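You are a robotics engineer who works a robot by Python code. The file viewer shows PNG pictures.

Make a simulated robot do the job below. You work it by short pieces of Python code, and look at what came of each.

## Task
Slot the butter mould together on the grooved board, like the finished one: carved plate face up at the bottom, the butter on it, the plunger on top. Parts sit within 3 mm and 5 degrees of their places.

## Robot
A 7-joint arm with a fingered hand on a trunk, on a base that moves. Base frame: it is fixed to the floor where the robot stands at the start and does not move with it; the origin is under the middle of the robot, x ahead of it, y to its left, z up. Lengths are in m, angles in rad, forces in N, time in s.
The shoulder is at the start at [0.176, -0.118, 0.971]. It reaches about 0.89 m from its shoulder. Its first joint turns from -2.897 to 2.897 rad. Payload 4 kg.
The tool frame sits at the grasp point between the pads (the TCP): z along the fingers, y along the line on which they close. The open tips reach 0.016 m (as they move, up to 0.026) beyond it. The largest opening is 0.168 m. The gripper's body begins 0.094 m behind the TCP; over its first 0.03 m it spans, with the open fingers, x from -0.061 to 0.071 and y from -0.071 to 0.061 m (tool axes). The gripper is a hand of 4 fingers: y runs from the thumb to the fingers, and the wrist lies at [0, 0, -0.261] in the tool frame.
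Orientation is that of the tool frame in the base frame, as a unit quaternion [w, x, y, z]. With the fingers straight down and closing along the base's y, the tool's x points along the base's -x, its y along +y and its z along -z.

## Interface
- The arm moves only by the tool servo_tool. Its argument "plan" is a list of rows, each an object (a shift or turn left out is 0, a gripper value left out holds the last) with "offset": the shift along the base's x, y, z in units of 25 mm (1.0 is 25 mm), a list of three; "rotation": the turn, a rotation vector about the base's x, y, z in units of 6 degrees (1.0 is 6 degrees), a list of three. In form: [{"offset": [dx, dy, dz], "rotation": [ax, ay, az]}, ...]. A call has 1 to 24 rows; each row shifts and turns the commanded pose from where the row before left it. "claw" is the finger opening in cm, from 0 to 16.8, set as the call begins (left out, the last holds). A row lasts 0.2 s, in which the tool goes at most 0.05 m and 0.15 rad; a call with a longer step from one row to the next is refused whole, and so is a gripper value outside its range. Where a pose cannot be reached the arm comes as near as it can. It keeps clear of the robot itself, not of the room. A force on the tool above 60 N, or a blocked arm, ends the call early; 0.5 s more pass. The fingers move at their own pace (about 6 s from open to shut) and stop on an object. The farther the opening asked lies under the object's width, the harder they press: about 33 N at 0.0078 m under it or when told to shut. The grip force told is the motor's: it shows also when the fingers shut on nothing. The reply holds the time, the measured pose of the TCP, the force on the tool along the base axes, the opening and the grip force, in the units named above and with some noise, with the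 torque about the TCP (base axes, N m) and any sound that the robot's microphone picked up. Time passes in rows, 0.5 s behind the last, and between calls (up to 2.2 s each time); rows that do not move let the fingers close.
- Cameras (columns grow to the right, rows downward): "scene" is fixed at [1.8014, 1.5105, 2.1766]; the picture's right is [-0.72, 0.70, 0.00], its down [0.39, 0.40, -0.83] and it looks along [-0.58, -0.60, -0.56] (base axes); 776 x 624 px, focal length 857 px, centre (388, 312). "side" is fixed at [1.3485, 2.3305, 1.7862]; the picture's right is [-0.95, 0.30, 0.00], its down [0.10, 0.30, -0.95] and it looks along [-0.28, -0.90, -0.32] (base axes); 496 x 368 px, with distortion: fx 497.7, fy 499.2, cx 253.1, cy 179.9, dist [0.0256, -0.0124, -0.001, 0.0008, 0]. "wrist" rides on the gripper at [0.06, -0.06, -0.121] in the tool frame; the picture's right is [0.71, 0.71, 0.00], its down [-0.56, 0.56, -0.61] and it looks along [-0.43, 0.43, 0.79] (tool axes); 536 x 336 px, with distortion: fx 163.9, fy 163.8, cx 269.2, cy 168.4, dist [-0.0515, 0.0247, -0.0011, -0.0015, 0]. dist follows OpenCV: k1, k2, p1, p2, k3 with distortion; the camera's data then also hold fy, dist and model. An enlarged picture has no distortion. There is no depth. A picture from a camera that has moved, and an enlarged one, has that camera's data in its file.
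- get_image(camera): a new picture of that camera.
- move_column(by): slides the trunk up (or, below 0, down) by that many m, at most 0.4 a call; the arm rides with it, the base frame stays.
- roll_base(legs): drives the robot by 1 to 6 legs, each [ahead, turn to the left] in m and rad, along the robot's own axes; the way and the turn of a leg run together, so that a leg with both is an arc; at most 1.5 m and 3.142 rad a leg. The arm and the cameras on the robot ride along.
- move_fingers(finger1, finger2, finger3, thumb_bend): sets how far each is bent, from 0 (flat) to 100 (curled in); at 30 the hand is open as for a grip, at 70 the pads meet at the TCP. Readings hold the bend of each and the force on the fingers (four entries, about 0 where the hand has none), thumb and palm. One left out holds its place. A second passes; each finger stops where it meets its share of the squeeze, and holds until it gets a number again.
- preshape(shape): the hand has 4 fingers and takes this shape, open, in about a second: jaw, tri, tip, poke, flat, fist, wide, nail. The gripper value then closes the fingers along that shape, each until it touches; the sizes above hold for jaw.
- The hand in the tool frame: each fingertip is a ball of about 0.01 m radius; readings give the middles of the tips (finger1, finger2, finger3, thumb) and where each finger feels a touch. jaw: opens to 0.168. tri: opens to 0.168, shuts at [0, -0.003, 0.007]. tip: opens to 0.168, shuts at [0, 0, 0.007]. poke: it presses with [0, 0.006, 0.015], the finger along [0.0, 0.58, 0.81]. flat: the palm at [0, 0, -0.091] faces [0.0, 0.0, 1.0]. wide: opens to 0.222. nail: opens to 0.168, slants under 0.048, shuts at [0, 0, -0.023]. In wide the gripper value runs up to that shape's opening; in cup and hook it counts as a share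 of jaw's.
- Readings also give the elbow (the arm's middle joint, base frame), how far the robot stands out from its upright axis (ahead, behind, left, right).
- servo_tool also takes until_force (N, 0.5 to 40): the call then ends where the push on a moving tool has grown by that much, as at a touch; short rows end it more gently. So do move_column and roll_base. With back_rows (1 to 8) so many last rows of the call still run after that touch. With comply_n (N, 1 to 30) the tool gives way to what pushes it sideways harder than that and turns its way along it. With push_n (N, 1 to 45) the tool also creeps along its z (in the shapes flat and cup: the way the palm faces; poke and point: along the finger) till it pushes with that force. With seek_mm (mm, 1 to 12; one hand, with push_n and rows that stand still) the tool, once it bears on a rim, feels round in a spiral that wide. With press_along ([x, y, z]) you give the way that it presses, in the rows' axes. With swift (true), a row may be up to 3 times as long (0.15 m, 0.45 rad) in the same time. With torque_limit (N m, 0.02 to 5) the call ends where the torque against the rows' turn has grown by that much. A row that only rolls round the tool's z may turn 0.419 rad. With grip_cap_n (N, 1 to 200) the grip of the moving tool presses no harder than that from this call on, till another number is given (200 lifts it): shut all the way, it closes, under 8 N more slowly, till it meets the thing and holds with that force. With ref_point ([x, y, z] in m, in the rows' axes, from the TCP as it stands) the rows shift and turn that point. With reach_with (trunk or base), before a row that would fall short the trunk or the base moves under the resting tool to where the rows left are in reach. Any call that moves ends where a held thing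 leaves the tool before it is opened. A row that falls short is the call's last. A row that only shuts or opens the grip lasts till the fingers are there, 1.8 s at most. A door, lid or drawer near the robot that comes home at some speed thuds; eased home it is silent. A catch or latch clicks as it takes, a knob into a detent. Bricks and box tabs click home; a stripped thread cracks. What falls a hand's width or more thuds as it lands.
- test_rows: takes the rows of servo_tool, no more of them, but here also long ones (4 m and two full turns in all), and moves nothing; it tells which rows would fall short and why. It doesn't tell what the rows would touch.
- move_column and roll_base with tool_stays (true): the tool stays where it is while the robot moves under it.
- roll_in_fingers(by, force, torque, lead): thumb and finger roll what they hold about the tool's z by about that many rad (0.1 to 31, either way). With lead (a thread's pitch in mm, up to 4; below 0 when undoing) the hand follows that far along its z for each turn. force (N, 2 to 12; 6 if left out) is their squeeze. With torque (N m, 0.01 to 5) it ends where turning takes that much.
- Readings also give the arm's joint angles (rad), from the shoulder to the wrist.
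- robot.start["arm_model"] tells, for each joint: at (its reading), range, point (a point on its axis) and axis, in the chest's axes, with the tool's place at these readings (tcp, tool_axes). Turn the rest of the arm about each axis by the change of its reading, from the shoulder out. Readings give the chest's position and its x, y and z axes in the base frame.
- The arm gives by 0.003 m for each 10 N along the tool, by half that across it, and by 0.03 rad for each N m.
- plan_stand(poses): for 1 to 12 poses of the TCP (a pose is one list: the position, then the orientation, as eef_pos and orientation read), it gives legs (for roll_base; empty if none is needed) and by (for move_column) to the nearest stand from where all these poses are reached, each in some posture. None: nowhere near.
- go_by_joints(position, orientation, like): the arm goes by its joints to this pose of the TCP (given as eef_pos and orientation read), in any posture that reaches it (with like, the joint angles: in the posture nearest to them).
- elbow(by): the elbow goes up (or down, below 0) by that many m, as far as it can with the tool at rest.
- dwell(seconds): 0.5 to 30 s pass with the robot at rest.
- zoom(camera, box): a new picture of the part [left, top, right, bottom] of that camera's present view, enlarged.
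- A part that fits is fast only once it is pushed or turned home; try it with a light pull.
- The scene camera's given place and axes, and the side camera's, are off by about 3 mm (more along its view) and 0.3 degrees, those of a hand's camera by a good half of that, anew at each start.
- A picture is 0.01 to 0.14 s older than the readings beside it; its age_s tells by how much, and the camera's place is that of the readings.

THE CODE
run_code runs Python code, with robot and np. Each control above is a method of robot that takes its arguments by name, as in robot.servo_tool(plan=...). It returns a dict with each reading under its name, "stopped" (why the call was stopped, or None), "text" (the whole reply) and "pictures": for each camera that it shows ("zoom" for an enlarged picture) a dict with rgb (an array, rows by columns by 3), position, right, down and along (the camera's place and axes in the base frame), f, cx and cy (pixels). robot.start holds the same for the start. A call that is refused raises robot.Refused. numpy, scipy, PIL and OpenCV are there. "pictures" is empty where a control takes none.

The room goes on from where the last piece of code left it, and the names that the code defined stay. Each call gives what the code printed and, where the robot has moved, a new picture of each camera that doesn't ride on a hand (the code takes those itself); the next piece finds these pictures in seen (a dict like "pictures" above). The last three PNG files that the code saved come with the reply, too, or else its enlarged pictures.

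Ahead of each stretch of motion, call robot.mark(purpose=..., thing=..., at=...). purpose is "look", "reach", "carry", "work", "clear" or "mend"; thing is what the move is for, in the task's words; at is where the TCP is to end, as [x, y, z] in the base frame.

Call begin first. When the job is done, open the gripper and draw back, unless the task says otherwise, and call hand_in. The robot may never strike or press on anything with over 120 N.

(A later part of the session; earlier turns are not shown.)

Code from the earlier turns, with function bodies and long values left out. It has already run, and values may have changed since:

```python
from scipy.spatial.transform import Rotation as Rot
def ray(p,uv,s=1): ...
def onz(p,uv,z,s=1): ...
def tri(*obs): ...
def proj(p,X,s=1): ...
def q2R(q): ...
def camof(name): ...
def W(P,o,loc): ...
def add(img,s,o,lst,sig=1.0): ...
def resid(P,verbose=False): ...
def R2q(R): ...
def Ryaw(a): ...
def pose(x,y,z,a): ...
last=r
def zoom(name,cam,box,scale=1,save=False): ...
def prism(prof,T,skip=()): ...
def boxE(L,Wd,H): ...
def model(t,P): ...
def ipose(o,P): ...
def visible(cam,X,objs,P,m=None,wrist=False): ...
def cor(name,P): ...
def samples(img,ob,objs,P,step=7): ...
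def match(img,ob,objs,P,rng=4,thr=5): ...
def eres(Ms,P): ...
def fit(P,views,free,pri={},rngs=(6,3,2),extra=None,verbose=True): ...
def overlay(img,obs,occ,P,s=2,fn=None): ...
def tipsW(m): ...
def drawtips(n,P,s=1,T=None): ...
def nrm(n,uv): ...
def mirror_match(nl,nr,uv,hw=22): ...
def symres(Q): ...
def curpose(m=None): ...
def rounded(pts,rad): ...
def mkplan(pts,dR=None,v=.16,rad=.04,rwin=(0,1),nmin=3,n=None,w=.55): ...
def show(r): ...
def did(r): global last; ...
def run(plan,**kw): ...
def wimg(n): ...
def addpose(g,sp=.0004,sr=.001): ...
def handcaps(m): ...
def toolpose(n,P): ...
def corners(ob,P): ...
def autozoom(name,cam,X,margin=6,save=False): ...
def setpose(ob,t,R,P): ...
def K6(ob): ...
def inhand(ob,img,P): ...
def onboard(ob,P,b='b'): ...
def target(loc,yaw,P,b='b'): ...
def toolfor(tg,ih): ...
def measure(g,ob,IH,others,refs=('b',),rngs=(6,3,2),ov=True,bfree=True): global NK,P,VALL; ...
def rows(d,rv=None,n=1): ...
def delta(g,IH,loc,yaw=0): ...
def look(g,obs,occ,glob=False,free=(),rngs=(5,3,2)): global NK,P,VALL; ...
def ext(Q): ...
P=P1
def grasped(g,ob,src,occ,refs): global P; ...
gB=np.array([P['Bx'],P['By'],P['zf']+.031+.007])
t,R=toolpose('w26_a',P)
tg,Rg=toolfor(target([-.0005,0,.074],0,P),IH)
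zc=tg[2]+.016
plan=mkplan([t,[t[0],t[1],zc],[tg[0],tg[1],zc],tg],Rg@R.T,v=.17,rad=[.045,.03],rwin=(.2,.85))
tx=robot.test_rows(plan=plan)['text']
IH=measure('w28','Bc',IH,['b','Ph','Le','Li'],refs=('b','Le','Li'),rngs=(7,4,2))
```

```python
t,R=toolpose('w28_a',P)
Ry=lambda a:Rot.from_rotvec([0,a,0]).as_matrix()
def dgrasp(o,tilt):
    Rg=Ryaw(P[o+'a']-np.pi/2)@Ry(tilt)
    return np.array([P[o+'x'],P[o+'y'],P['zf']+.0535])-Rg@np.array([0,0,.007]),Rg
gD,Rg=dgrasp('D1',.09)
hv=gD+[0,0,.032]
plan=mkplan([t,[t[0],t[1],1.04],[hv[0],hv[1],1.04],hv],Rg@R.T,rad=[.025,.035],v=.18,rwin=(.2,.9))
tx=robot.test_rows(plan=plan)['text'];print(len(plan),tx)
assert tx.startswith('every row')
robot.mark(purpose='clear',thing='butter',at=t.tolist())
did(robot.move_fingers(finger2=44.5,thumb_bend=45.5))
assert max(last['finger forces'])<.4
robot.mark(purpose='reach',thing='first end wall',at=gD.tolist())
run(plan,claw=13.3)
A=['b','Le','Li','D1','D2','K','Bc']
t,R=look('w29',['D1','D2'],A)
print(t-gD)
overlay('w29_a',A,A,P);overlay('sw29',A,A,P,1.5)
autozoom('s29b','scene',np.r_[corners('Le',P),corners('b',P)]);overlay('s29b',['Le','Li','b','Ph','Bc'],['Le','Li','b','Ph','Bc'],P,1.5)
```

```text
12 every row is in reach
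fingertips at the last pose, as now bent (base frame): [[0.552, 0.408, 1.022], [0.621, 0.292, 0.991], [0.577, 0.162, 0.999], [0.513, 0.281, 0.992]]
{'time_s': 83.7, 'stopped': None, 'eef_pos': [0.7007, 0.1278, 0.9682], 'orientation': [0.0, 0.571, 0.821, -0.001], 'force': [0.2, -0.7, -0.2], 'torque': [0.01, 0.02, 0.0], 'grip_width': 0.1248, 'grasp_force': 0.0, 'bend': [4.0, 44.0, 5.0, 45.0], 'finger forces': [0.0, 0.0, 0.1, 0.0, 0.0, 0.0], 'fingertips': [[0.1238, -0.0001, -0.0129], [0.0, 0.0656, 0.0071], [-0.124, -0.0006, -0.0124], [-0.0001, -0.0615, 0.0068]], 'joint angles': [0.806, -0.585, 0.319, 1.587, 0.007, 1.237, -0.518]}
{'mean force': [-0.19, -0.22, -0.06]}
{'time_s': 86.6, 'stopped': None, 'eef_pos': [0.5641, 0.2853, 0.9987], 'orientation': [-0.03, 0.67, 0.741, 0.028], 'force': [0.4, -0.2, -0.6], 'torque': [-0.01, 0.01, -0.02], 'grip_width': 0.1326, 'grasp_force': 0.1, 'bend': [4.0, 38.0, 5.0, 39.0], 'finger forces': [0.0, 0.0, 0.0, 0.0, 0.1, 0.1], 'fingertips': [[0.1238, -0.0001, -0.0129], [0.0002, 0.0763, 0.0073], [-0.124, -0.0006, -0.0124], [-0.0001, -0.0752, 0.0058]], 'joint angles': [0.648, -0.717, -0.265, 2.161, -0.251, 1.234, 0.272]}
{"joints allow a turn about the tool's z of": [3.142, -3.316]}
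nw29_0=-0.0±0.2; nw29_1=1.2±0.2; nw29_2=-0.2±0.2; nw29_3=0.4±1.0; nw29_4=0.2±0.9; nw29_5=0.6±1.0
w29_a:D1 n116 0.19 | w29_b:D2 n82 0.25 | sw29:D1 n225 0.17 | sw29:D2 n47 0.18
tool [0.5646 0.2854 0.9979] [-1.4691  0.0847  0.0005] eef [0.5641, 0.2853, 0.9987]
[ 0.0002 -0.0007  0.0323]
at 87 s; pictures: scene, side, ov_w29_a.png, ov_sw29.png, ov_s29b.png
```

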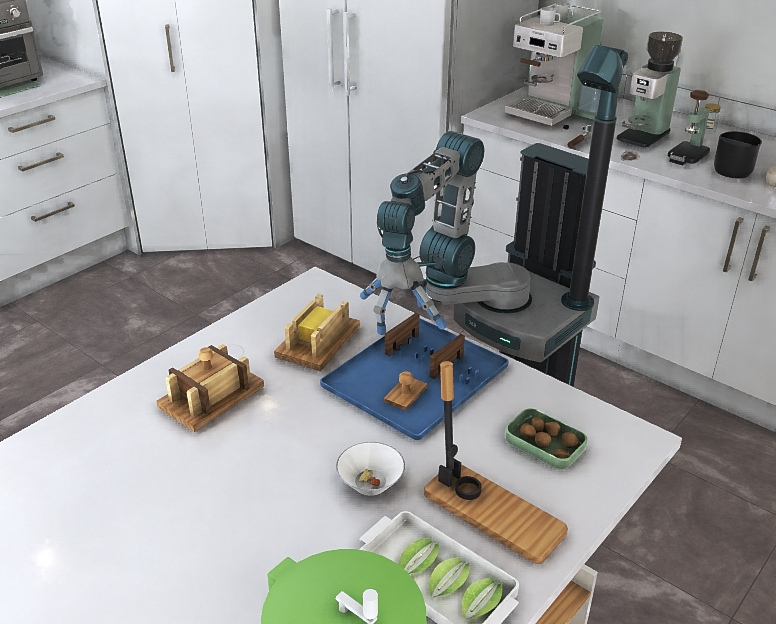

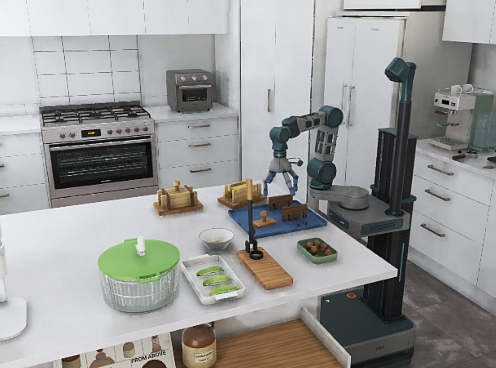

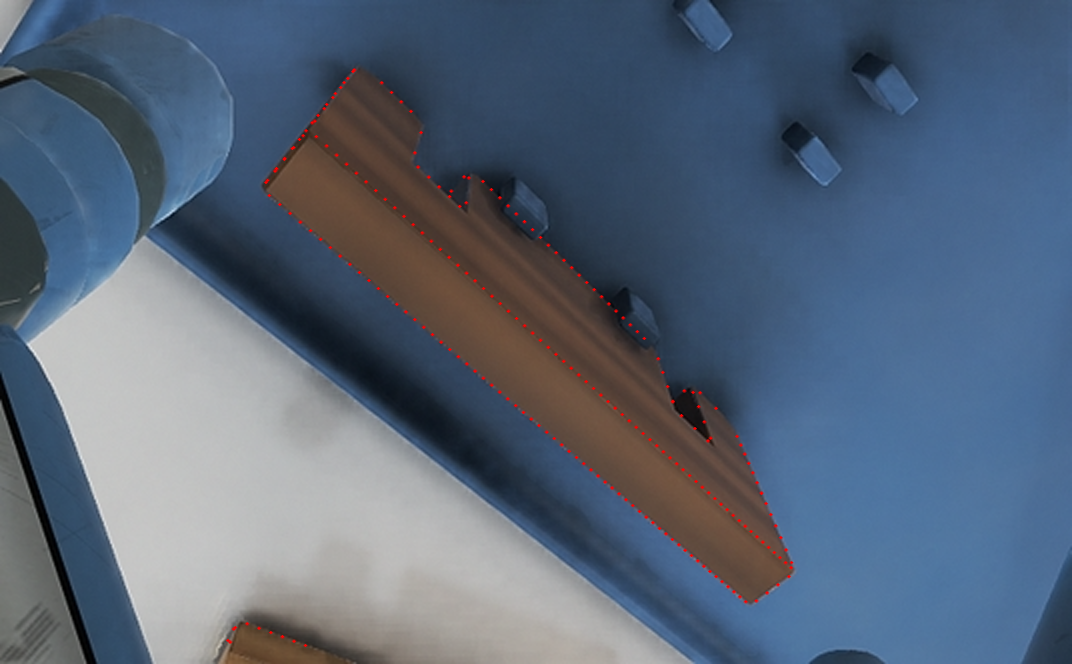

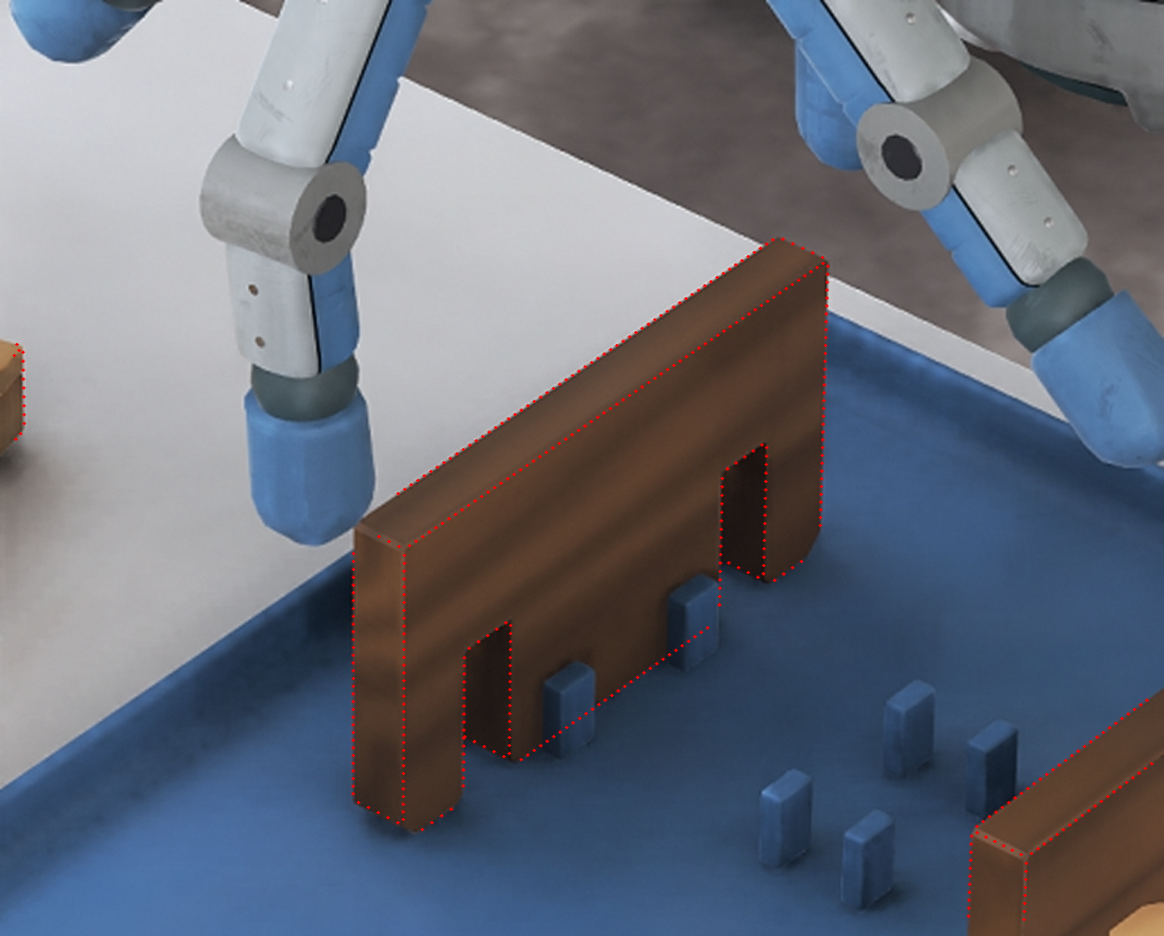

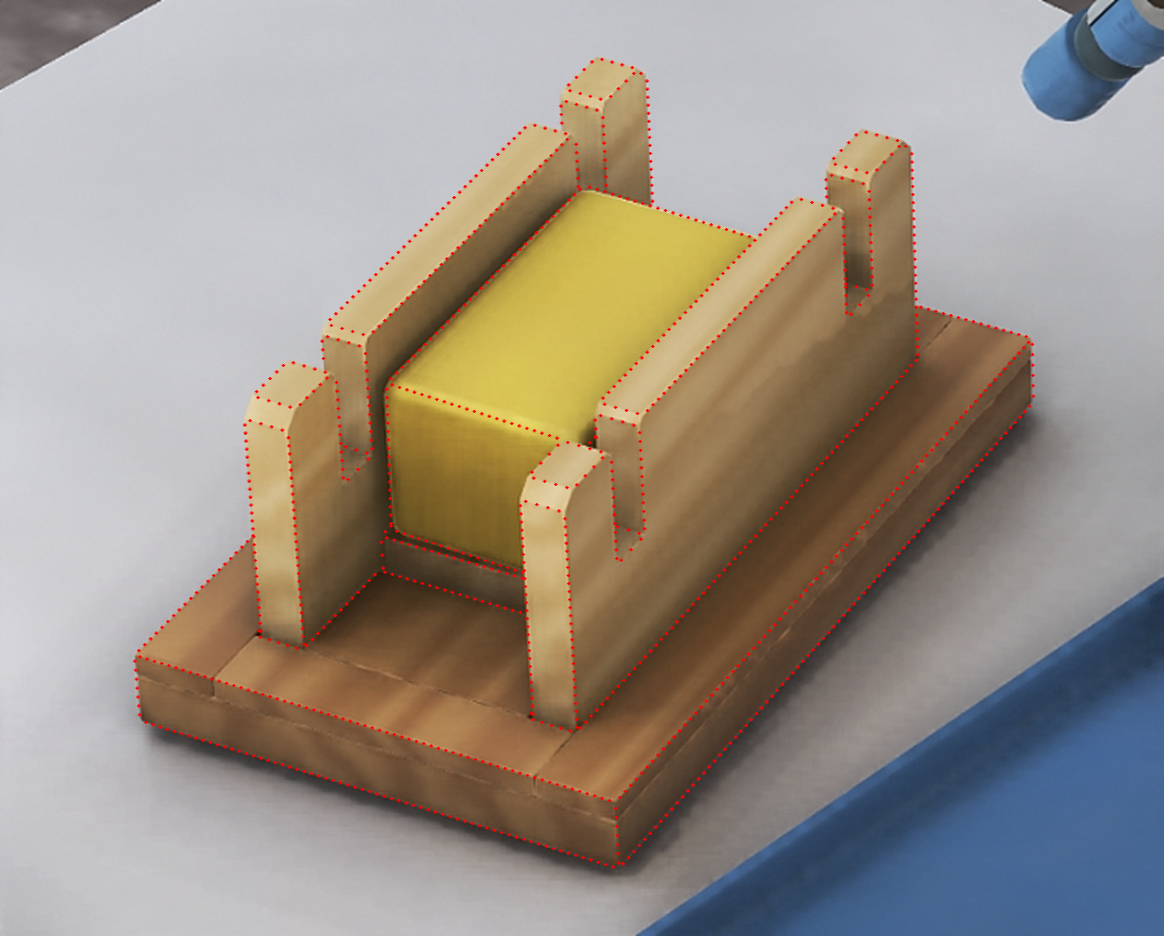

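```python
run(mkplan([t,[t[0],t[1]+.0005,gD[2]]],None,v=.08))
t,R=look('w30',['D1','D2'],A)
off=R.T@(ipose('D1',P)[0]+[0,0,.0535]-t);print('wall in tool',off)
assert abs(off[0])<.0016
did(robot.move_fingers(finger2=43.2,thumb_bend=42.9))
IH=grasped('w31','Da','D1',['D2'],['D2'])
overlay('w31_a',['Da','D2'],['Da','D2'],P);overlay('sw31',['Da','D2'],['Da','D2'],P,1.5)
t,R=toolpose('w31_a',P)
for yaw in (np.pi/2,-np.pi/2):
    tg,Rg=toolfor(target([.0561,.0003,.073],yaw,P),IH)
    zc=tg[2]+.014
    plan=mkplan([t,[t[0],t[1],zc],[tg[0],tg[1],zc],tg],Rg@R.T,v=.17,rad=[.04,.02],rwin=(.1,.93),w=.7)
    print(yaw,len(plan),tg,robot.test_rows(plan=plan[:24])['text'])
```

```text
{'time_s': 87.6, 'stopped': None, 'eef_pos': [0.5652, 0.2857, 0.9663], 'orientation': [-0.03, 0.67, 0.741, 0.028], 'force': [-0.8, -0.3, -0.5], 'torque': [0.0, -0.03, -0.02], 'grip_width': 0.1326, 'grasp_force': 0.1, 'bend': [4.0, 38.0, 5.0, 39.0], 'finger forces': [0.0, 0.0, 0.0, 0.0, 0.1, 0.1], 'fingertips': [[0.1238, -0.0001, -0.0129], [0.0002, 0.0763, 0.0073], [-0.124, -0.0006, -0.0124], [-0.0001, -0.0752, 0.0058]], 'joint angles': [0.644, -0.733, -0.239, 2.25, -0.19, 1.121, 0.225]}
{"joints allow a turn about the tool's z of": [3.142, -3.316]}
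nw30_0=0.1±0.2; nw30_1=0.5±0.2; nw30_2=0.0±0.2; nw30_3=0.6±1.0; nw30_4=-0.0±0.9; nw30_5=0.4±0.9
w30_a:D1 n133 0.17 | w30_b:D2 n31 0.42 | sw30:D1 n221 0.20 | sw30:D2 n35 0.20
tool [0.5645 0.2864 0.9662] [-1.4688  0.0822  0.0013] eef [0.5652, 0.2857, 0.9663]
wall in tool [-0.0003 -0.0002  0.0075]
{'time_s': 88.7, 'stopped': None, 'eef_pos': [0.5656, 0.2853, 0.9662], 'orientation': [-0.03, 0.67, 0.741, 0.028], 'force': [1.2, -0.4, 0.0], 'torque': [-0.02, 0.01, 0.01], 'grip_width': 0.1284, 'grasp_force': 5.5, 'bend': [4.0, 42.0, 5.0, 42.0], 'finger forces': [0.1, 5.7, 0.1, 0.0, 5.2, 0.0], 'fingertips': [[0.1238, -0.0001, -0.0129], [-0.0003, 0.0671, 0.0063], [-0.124, -0.0006, -0.0124], [0.0007, -0.069, 0.0073]], 'joint angles': [0.644, -0.731, -0.237, 2.248, -0.19, 1.121, 0.223]}
{'mean force': [0.36, -0.04, 0.02], 'touch': [None, [0.0002, 0.0593, 0.0061], None, [-0.0004, -0.0618, 0.007]]}
nw31_0=-0.1±0.3; nw31_1=0.5±0.2; nw31_2=0.1±0.2; nw31_3=0.6±1.0; nw31_4=0.0±0.9; nw31_5=0.2±1.0; Dax=564.6±0.3; Day=286.5±0.3; Daz=905.4±0.4; Daa=99.1±1.9; Dap=-5.7±3.6; Dar=-0.4±4.4
w31_a:Da n114 0.17 | w31_b:D2 n29 0.48 | sw31:Da n199 0.18 | sw31:D2 n37 0.21
tool [0.5647 0.2859 0.9662] [-1.4693  0.0821  0.001 ] eef [0.5656, 0.2853, 0.9662]
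in hand [-0.0044 -0.0001  0.0607] [ 1.5688 -0.0049 -0.0825]
1.5707963267948966 27 [0.7571 0.1485 1.0563] would fall short: row 13, 14 (row 13: the arm can't take that pose from this posture; short by 0.006 m and 0.035 rad; another posture of the arm reaches the last pose; with reach_with the robot looks for a place from which the rows are in reach)
fingertips at the last pose, as now bent (base frame): [[0.639, 0.108, 1.089], [0.73, 0.214, 1.059], [0.871, 0.194, 1.067], [0.777, 0.086, 1.059]]
-1.5707963267948966 19 [0.7562 0.1473 1.0563] would fall short: row 15, 16 (row 15: the arm can't take that pose from this posture; short by 0.003 m and 0.017 rad; another posture of the arm reaches the last pose; with reach_with the robot looks for a place from which the rows are in reach)
fingertips at the last pose, as now bent (base frame): [[0.87, 0.191, 1.079], [0.78, 0.085, 1.049], [0.639, 0.104, 1.057], [0.732, 0.213, 1.049]]
at 89 s; pictures: scene, side, ov_w31_a.png, ov_sw31.png
```

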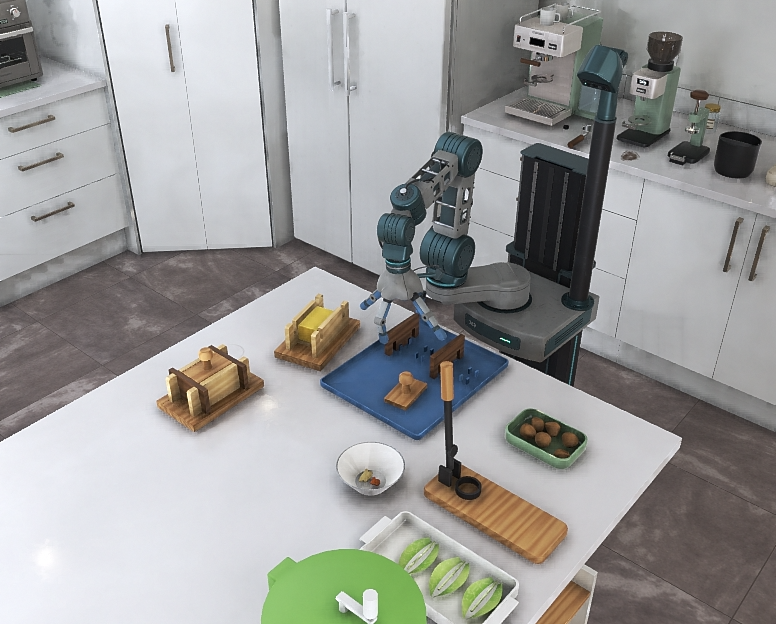

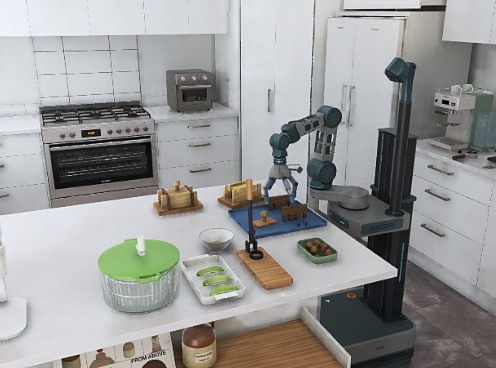

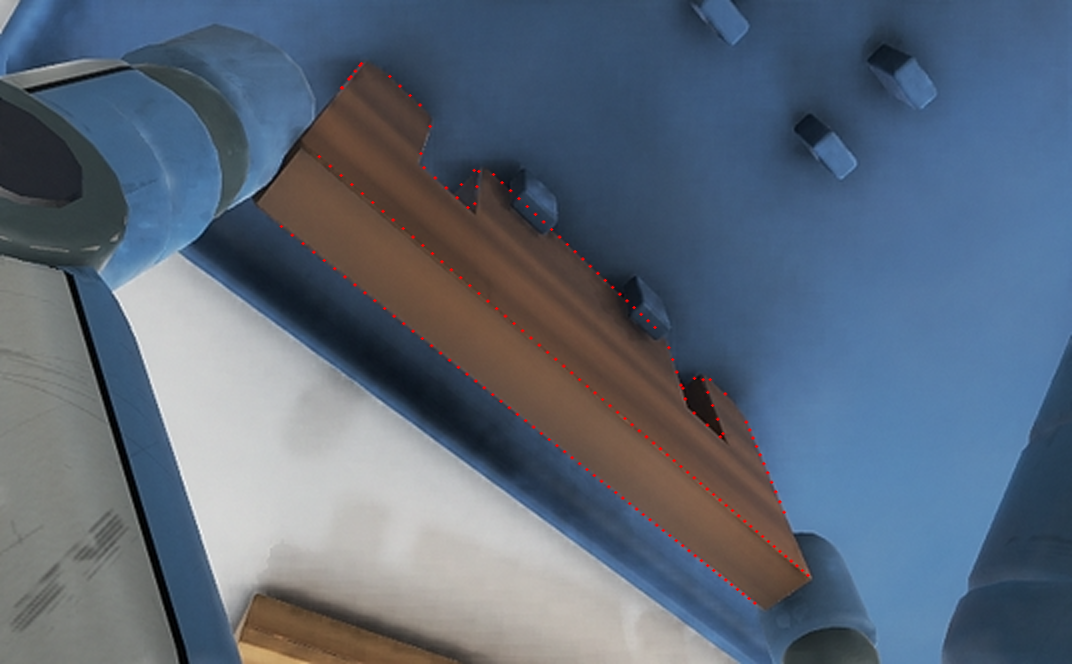

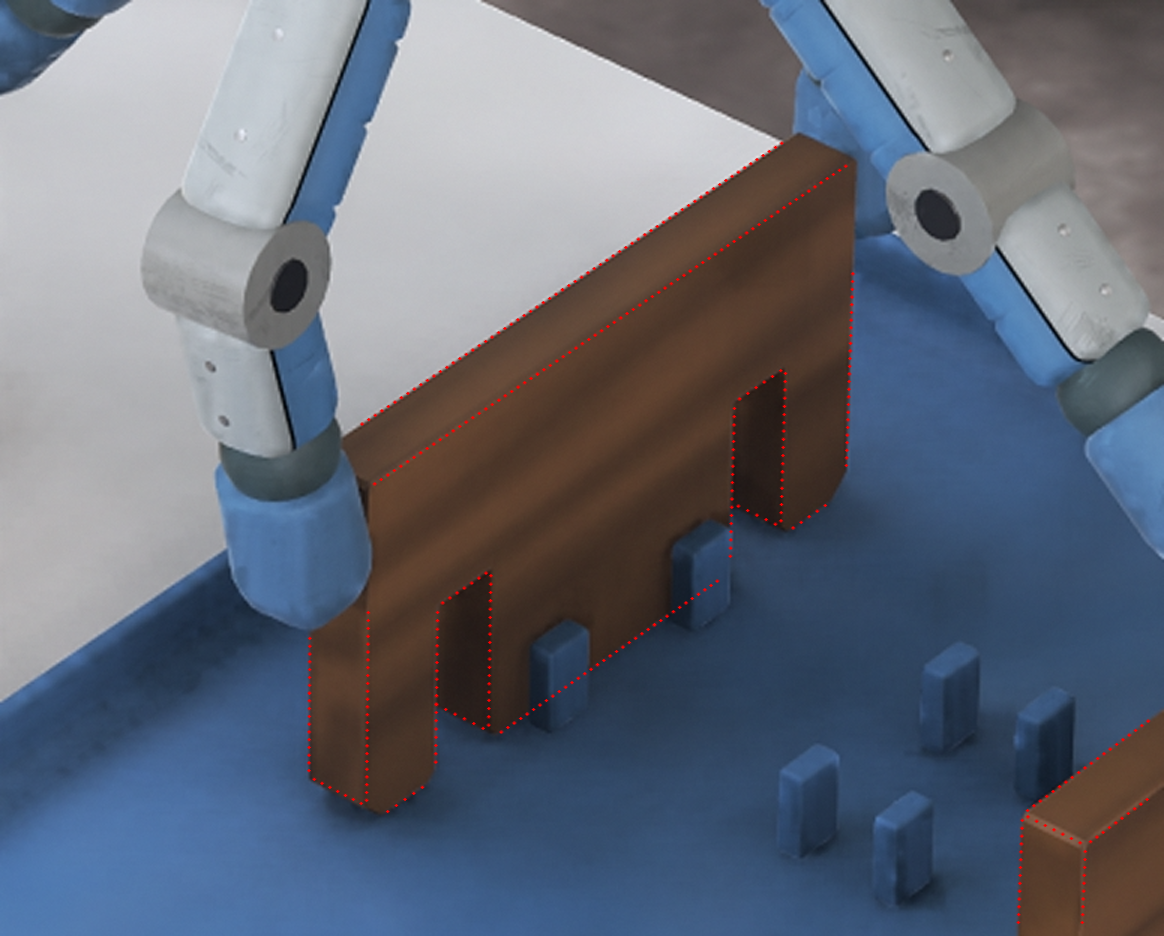

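```python
print(last['trunk travel left (down, up)'])
t,R=toolpose('w31_a',P);t2=t+[0,0,.05]
for sx in (.0561,-.0569):
  for yaw in (np.pi/2,-np.pi/2):
    tg,Rg=toolfor(target([sx,.0003,.073],yaw,P),IH)
    zc=tg[2]+.012
    plan=mkplan([t2,[t[0],t[1],zc],[tg[0],tg[1],zc],tg],Rg@R.T,v=.17,rad=[.03,.02],rwin=(0,1),w=.7)
    print(sx,yaw,len(plan),tg,robot.test_rows(plan=plan+rows([0,0,-.073],None,3))['text'])
```

```text
[-0.536, 0.054]
0.0561 1.5707963267948966 18 [0.7571 0.1485 1.0563] every row is in reach
fingertips at the last pose, as now bent (base frame): [[0.642, 0.106, 0.957], [0.733, 0.211, 0.926], [0.874, 0.192, 0.934], [0.78, 0.084, 0.926]]
0.0561 -1.5707963267948966 13 [0.7562 0.1473 1.0563] every row is in reach
fingertips at the last pose, as now bent (base frame): [[0.871, 0.191, 0.957], [0.78, 0.085, 0.926], [0.639, 0.104, 0.934], [0.732, 0.213, 0.926]]
-0.0569 1.5707963267948966 18 [0.6511 0.1092 1.0563] every row is in reach
fingertips at the last pose, as now bent (base frame): [[0.536, 0.067, 0.957], [0.627, 0.172, 0.926], [0.768, 0.153, 0.934], [0.675, 0.045, 0.926]]
-0.0569 -1.5707963267948966 13 [0.6502 0.108  1.0563] every row is in reach
fingertips at the last pose, as now bent (base frame): [[0.764, 0.151, 0.957], [0.674, 0.046, 0.927], [0.533, 0.065, 0.934], [0.626, 0.173, 0.926]]
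at 89 s; pictures: scene, side
```

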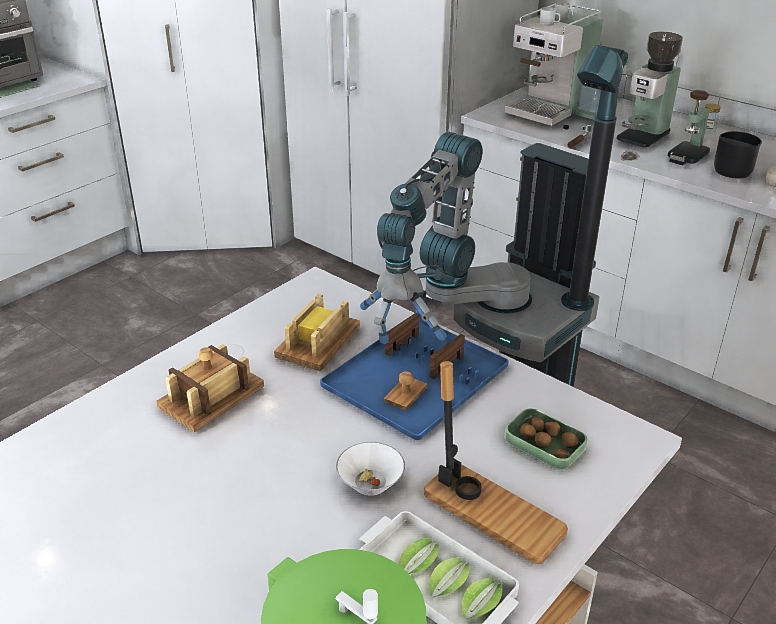

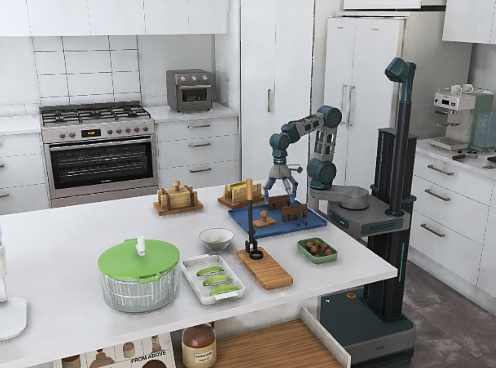

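```python
tg,Rg=toolfor(target([.0561,.0003,.072],-np.pi/2,P),IH)
robot.mark(purpose='carry',thing='first end wall',at=(tg-[0,0,.072]).tolist())
c0=last['chest position'][2]
did(robot.move_column(by=.05))
dz=last['chest position'][2]-c0;print(dz)
assert last['grasp_force']>3
t2=t+[0,0,dz];zc=tg[2]+.014
plan=mkplan([t2,[t[0]+.008,t[1]-.005,zc],[tg[0],tg[1],zc],tg],Rg@R.T,v=.15,rad=[.03,.02],rwin=(.05,.93),w=.65)
tx=robot.test_rows(plan=plan)['text'];print(len(plan),tx)
assert tx.startswith('every row')
run(plan)
MO=['b','Ph','Le','Li','Bc']
IH=measure('w32','Db',IH,MO,refs=('b','Le','Li'),rngs=(10,4,2));print(IH[0]);onboard('Le',P);onboard('Li',P)
```

```text
{'time_s': 89.9, 'stopped': None, 'eef_pos': [0.5639, 0.2856, 1.0149], 'orientation': [-0.03, 0.67, 0.741, 0.028], 'force': [-0.1, 0.0, -0.3], 'torque': [0.01, 0.04, 0.01], 'grip_width': 0.1285, 'grasp_force': 6.0, 'bend': [4.0, 43.0, 5.0, 41.0], 'finger forces': [0.0, 5.7, 0.0, 0.0, 5.7, 0.0], 'fingertips': [[0.1238, -0.0001, -0.0129], [-0.0003, 0.0671, 0.0063], [-0.124, -0.0006, -0.0124], [0.0007, -0.069, 0.0073]], 'joint angles': [0.653, -0.745, -0.232, 2.246, -0.188, 1.117, 0.227]}
{'touch': [None, [0.0, 0.06, 0.0071], None, [-0.0006, -0.0622, 0.0064]]}
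0.049800000000000066
20 every row is in reach
fingertips at the last pose, as now bent (base frame): [[0.871, 0.189, 1.079], [0.78, 0.084, 1.049], [0.639, 0.103, 1.057], [0.732, 0.212, 1.049]]
{'time_s': 94.2, 'stopped': None, 'eef_pos': [0.7556, 0.1474, 1.0559], 'orientation': [-0.011, 0.983, 0.176, 0.042], 'force': [-0.2, -0.5, -0.7], 'torque': [-0.01, 0.0, 0.02], 'grip_width': 0.1285, 'grasp_force': 5.8, 'bend': [4.0, 43.0, 5.0, 41.0], 'finger forces': [0.0, 5.8, 0.0, 0.0, 5.7, 0.1], 'fingertips': [[0.1238, -0.0001, -0.0129], [-0.0003, 0.0671, 0.0063], [-0.124, -0.0006, -0.0124], [0.0007, -0.069, 0.0073]], 'joint angles': [0.536, -0.211, 0.358, 1.405, -0.213, 1.307, 1.164]}
{'touch': [None, [0.0001, 0.0601, 0.0064], None, [0.0007, -0.0616, 0.008]], "joints allow a turn about the tool's z of": [1.92, -5.236]}
Dbx=757.4±0.2; Dby=149.0±0.3; Dbz=994.8±0.2; Dba=-1215.7±2.5; Dbp=1.0±4.0; Dbr=3.7±3.5; nw32_0=0.3±0.3; nw32_1=1.1±0.5; nw32_2=0.0±0.3; nw32_3=2.3±1.8; nw32_4=0.1±1.1; nw32_5=-0.9±1.1; bx=704.2±0.1; by=128.2±0.1; ba=355.1±1.2; Lex=716.4±0.1; Ley=93.6±0.2; Lea=355.2±1.5; Lix=690.7±0.1; Liy=162.9±0.2; Lia=355.4±1.2
w32_a:Db n125 0.24 | w32_a:b n97 0.25 | w32_a:Le n78 0.23 | w32_a:Li n83 0.24 | w32_b:Db n112 0.23 | w32_b:b n115 0.25 | w32_b:Le n51 0.01 | w32_b:Li n76 0.24 | sw32:Db n185 0.23 | sw32:b n303 0.15 | sw32:Le n120 0.24 | sw32:Li n149 0.26 | dw32:Db n83 0.30 | dw32:b n128 0.17 | dw32:Le n75 0.25 | dw32:Li n109 0.26
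Db on board (mm, from its top): [57.18  0.97 72.32] yaw,pitch,roll (mrad): [-1570.8     1.      3.7]
tool [0.7571 0.1479 1.0557] [-2.7862  0.0858 -0.0097]
[-0.0045 -0.0004  0.0608]
Le on board (mm, from its top): [ -0.53 -36.74  -5.53] yaw,pitch,roll (mrad): [ 0.  -0.1 -0.6]
Li on board (mm, from its top): [-0.54 37.21 -5.68] yaw,pitch,roll (mrad): [ 0.3 -2.   4.5]
at 94 s; pictures: scene, side, ov_w32_a.png, ov_sw32.png
```

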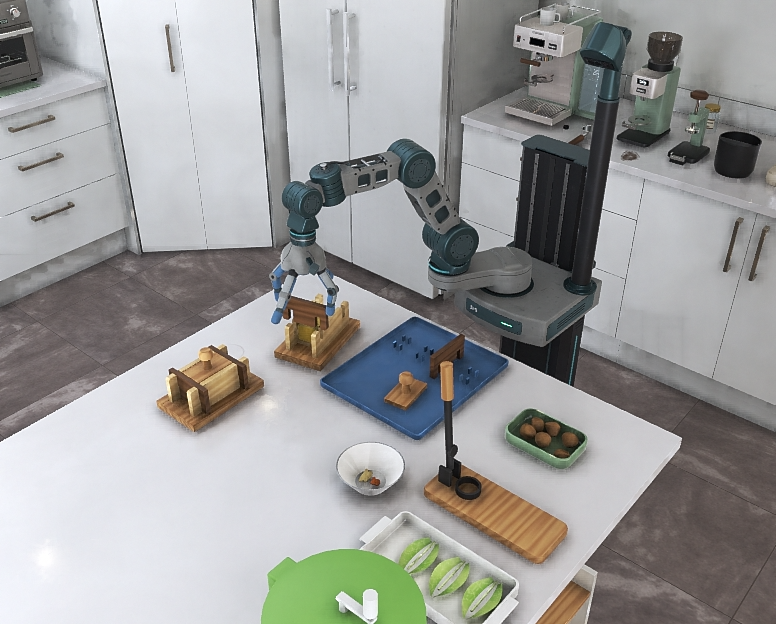

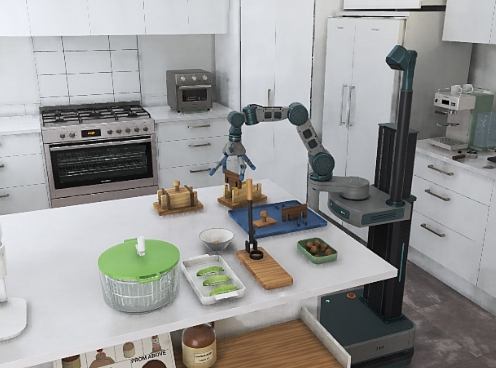

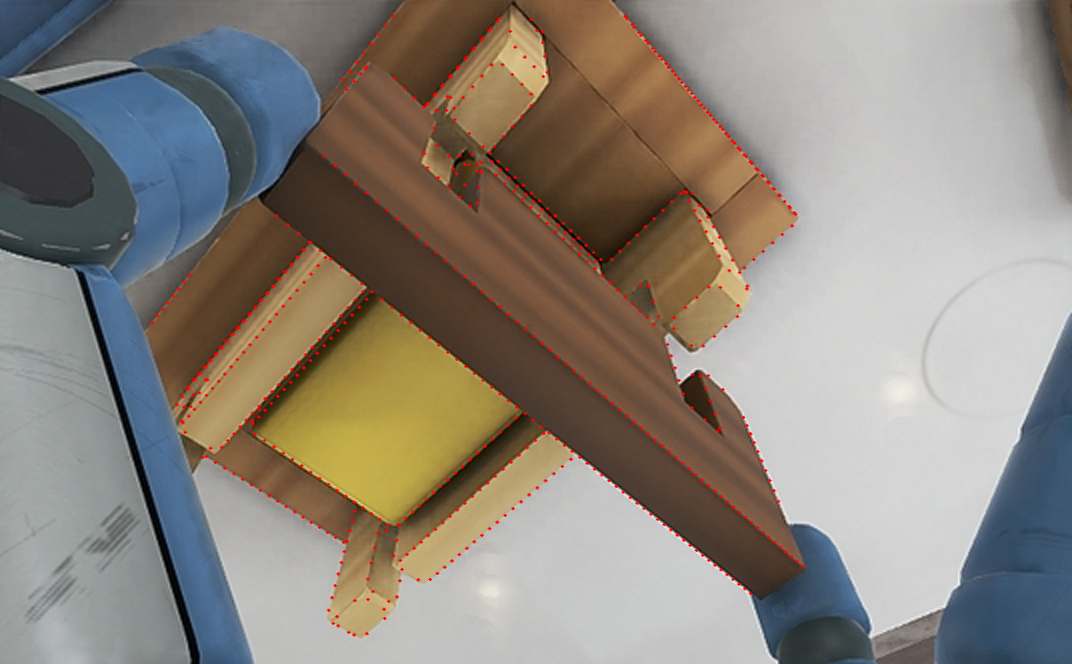

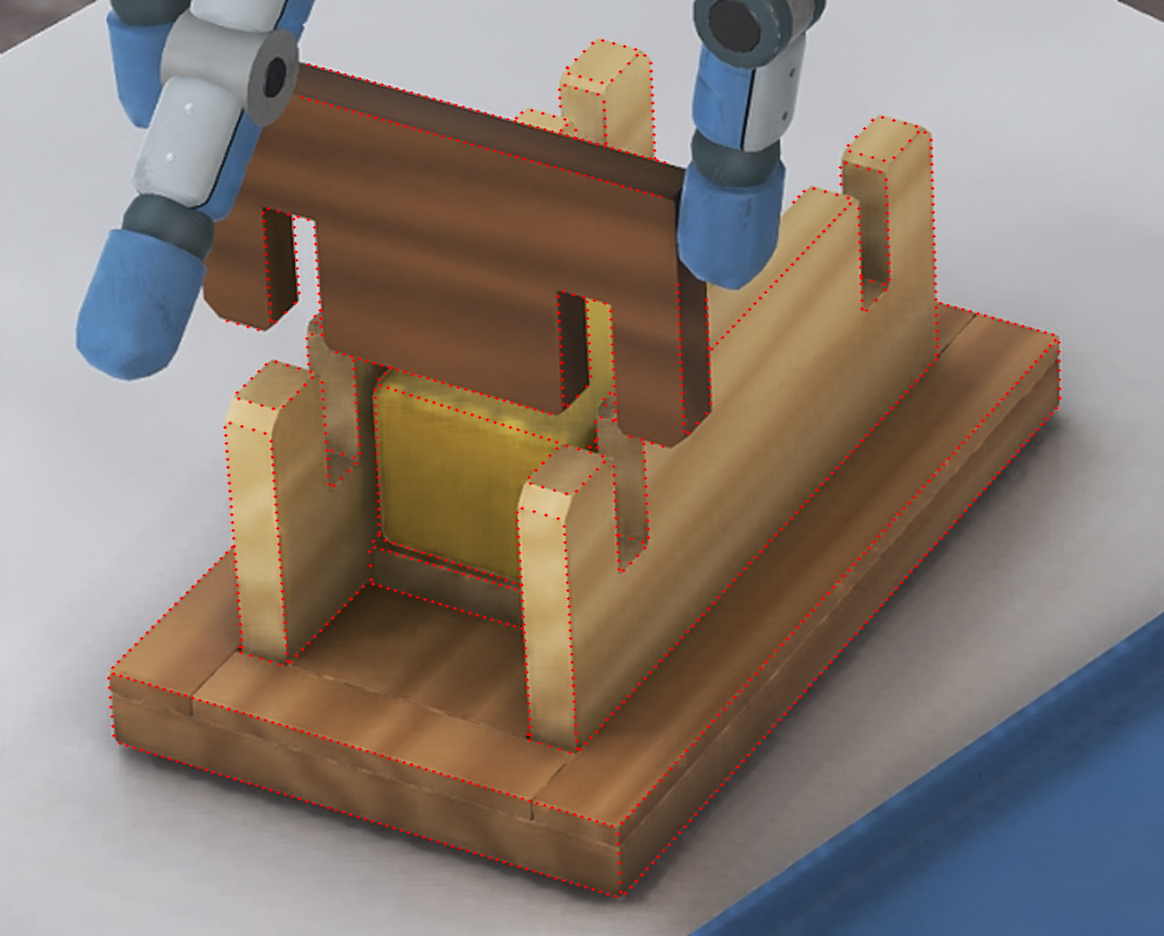

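```python
d,rv=delta('w32',IH,[.0560,.0003,.036],-np.pi/2);print(d,rv)
run(rows([d[0],d[1],-.004],None,1)+rows([0,0,d[2]+.004],None,7),until_force=3.5)
IH=measure('w33','Dc',IH,MO,refs=('b','Le','Li'),rngs=(6,3,2));print(IH[0]);onboard('Le',P);onboard('Li',P)
```

```text
[-0.0007 -0.0009 -0.0363] [-0.0022  0.0032  0.    ]
{'time_s': 96.3, 'stopped': None, 'eef_pos': [0.7557, 0.1458, 1.0193], 'orientation': [-0.011, 0.983, 0.176, 0.042], 'force': [0.1, -0.5, -0.3], 'torque': [-0.05, 0.0, -0.02], 'grip_width': 0.1282, 'grasp_force': 6.1, 'bend': [4.0, 43.0, 5.0, 41.0], 'finger forces': [0.1, 5.8, 0.1, 0.1, 5.8, 0.0], 'fingertips': [[0.1238, -0.0001, -0.0129], [-0.0003, 0.0671, 0.0063], [-0.124, -0.0006, -0.0124], [-0.0003, -0.0699, 0.006]], 'joint angles': [0.545, -0.23, 0.372, 1.515, -0.145, 1.185, 1.103]}
{'touch': [None, [-0.0001, 0.0602, 0.007], None, [0.0004, -0.0617, 0.0071]], "joints allow a turn about the tool's z of": [1.92, -5.411]}
Dcx=756.1±0.2; Dcy=147.0±0.3; Dcz=958.2±0.2; Dca=-1215.5±2.7; Dcp=-0.1±4.0; Dcr=3.3±3.7; nw33_0=-0.8±0.3; nw33_1=1.7±0.4; nw33_2=-0.4±0.3; nw33_3=1.7±1.6; nw33_4=1.3±1.3; nw33_5=0.2±1.1; bx=704.2±0.1; by=128.1±0.1; ba=355.1±1.0; Lex=716.4±0.1; Ley=93.3±0.1; Lea=354.9±1.4; Lix=690.7±0.1; Liy=162.8±0.2; Lia=355.3±1.0
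w33_a:Dc n121 0.19 | w33_a:b n100 0.25 | w33_a:Le n74 0.20 | w33_a:Li n80 0.25 | w33_b:Dc n98 0.19 | w33_b:b n111 0.25 | w33_b:Le n58 0.05 | w33_b:Li n61 0.24 | sw33:Dc n150 0.22 | sw33:b n359 0.17 | sw33:Le n120 0.23 | sw33:Li n137 0.25 | dw33:Dc n67 0.24 | dw33:b n137 0.18 | dw33:Le n57 0.25 | dw33:Li n101 0.25
Dc on board (mm, from its top): [55.29 -0.36 35.75] yaw,pitch,roll (mrad): [-1570.6    -0.1     3.3]
tool [0.7558 0.146  1.0194] [-2.7872  0.0878 -0.0096]
[-0.0047 -0.0002  0.0611]
Le on board (mm, from its top): [ -0.62 -36.93  -5.53] yaw,pitch,roll (mrad): [-0.2 -0.1 -0.6]
Li on board (mm, from its top): [-0.59 37.17 -5.68] yaw,pitch,roll (mrad): [ 0.2 -2.   4.5]
at 96 s; pictures: scene, side, ov_w33_a.png, ov_sw33.png
```

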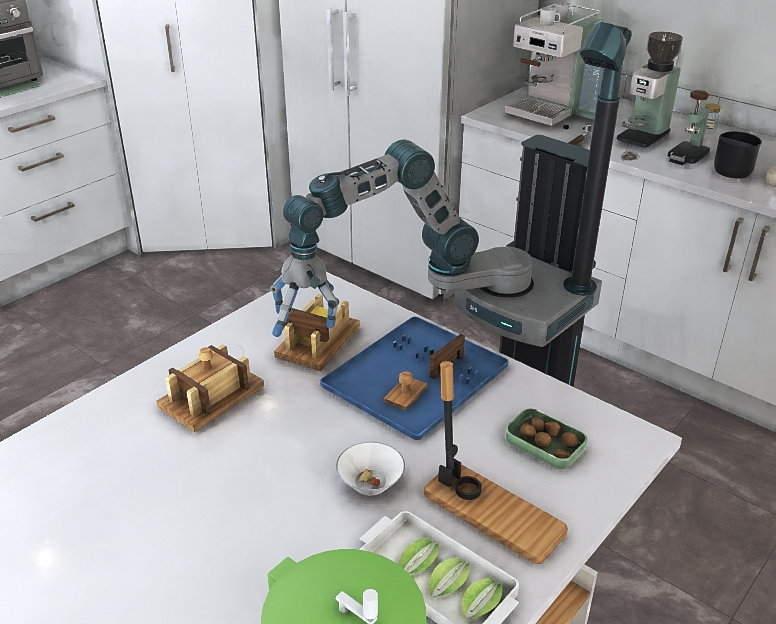

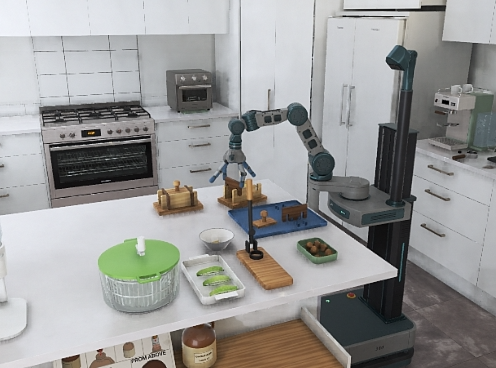

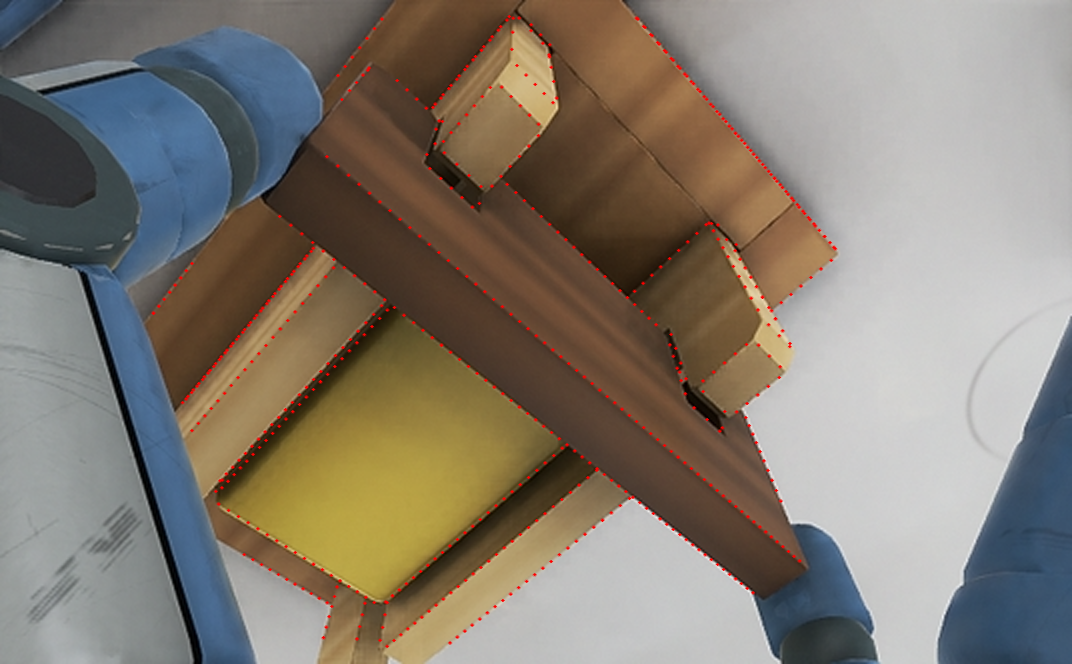

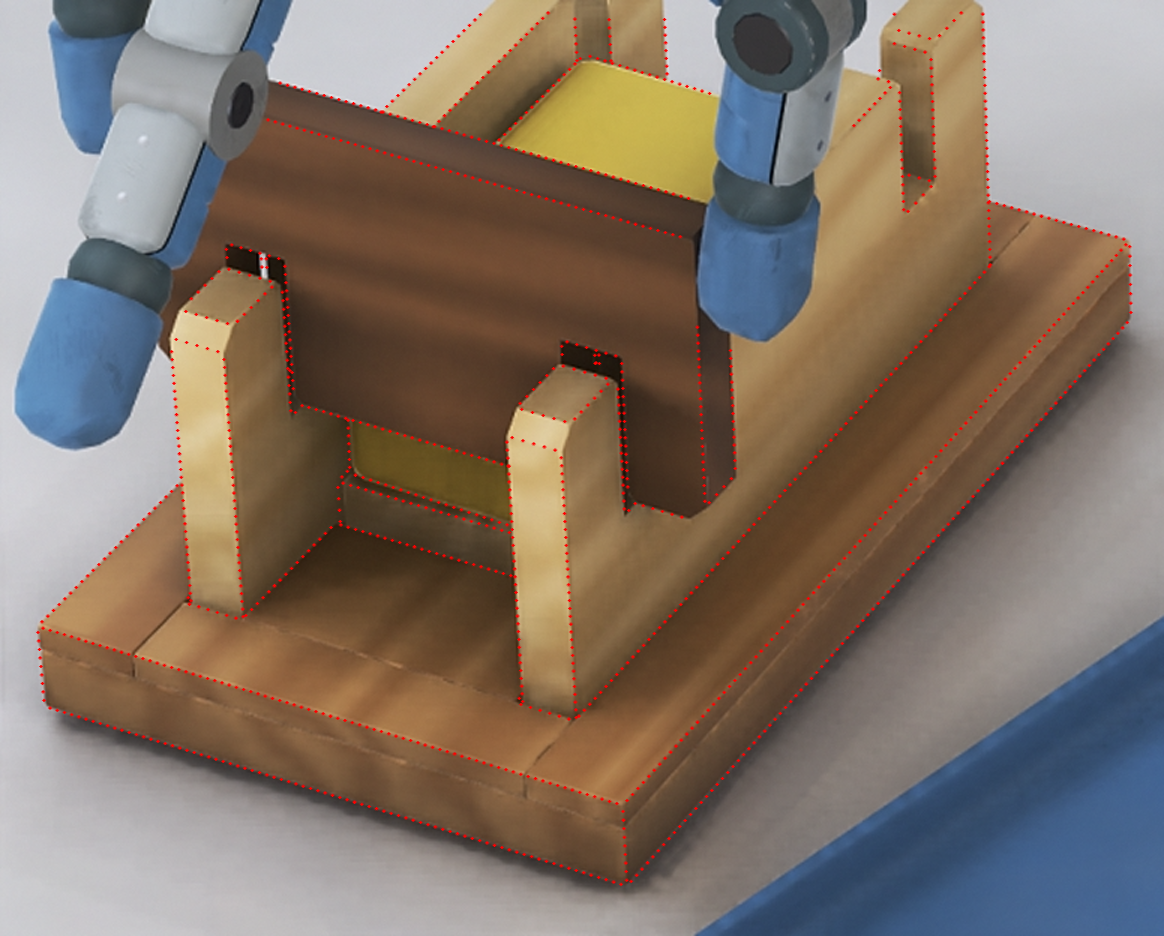

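```python
Rb=ipose('b',P)[1]
run(rows(Rb@[.00045,.0004,-.002])+rows([0,0,-.006],None,2)+rows([0,0,-.024],None,5)+rows([0,0,-.0055],None,3),until_force=4)
IH=measure('w34','Dd',IH,MO,refs=('b','Le','Li'),rngs=(6,3,2));print(IH[0]);onboard('Le',P);onboard('Li',P)
```

```text
{'time_s': 99.4, 'stopped': "stopped in row 11: the force on the tool changed by as much as was asked; the commanded pose now lies on the row's line, as far along as the tool got", 'eef_pos': [0.7569, 0.1465, 0.9834], 'orientation': [-0.011, 0.983, 0.176, 0.042], 'force': [0.0, -0.4, 1.2], 'torque': [-0.02, 0.0, -0.01], 'grip_width': 0.1283, 'grasp_force': 6.2, 'bend': [4.0, 43.0, 5.0, 41.0], 'finger forces': [0.0, 6.2, 0.1, 0.0, 5.9, 0.0], 'fingertips': [[0.1238, -0.0001, -0.0129], [-0.0003, 0.0671, 0.0063], [-0.124, -0.0006, -0.0124], [-0.0003, -0.0699, 0.006]], 'joint angles': [0.543, -0.239, 0.407, 1.59, -0.112, 1.075, 1.077]}
{'touch': [None, [-0.0006, 0.0595, 0.006], None, [-0.0002, -0.0631, 0.0061]], "joints allow a turn about the tool's z of": [2.094, -4.189], 'stopped in row 11': "the force on the tool changed by as much as was asked; the commanded pose now lies on the row's line, as far along as the tool got"}
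Ddx=756.5±0.3; Ddy=148.5±0.5; Ddz=922.9±0.3; Dda=-1217.8±4.4; Ddp=1.1±5.7; Ddr=-2.3±6.4; nw34_0=0.0±0.2; nw34_1=1.3±0.3; nw34_2=-0.2±0.3; nw34_3=1.2±1.5; nw34_4=0.2±1.3; nw34_5=0.3±1.2; bx=704.2±0.1; by=128.1±0.1; ba=354.5±1.2; Lex=716.4±0.2; Ley=93.6±0.1; Lea=354.1±1.9; Lix=690.8±0.1; Liy=163.0±0.1; Lia=356.1±1.0
w34_a:Dd n91 0.22 | w34_a:b n100 0.30 | w34_a:Le n62 0.25 | w34_a:Li n68 0.22 | w34_b:Dd n62 0.08 | w34_b:b n96 0.28 | w34_b:Le n56 0.01 | w34_b:Li n45 0.25 | sw34:Dd n124 0.15 | sw34:b n306 0.22 | sw34:Le n98 0.25 | sw34:Li n163 0.25 | dw34:Dd n64 0.14 | dw34:b n138 0.18 | dw34:Le n73 0.25 | dw34:Li n96 0.25
Dd on board (mm, from its top): [56.15  0.99  0.39] yaw,pitch,roll (mrad): [-1572.3     1.1    -2.3]
tool [0.7566 0.1474 0.9836] [-2.7875  0.0854 -0.0064]
[-0.0049 -0.0007  0.0606]
Le on board (mm, from its top): [ -0.49 -36.64  -5.53] yaw,pitch,roll (mrad): [-0.4 -0.1 -0.6]
Li on board (mm, from its top): [-0.46 37.37 -5.68] yaw,pitch,roll (mrad): [ 1.6 -2.   4.5]
at 99 s; pictures: scene, side, ov_w34_a.png, ov_sw34.png
```

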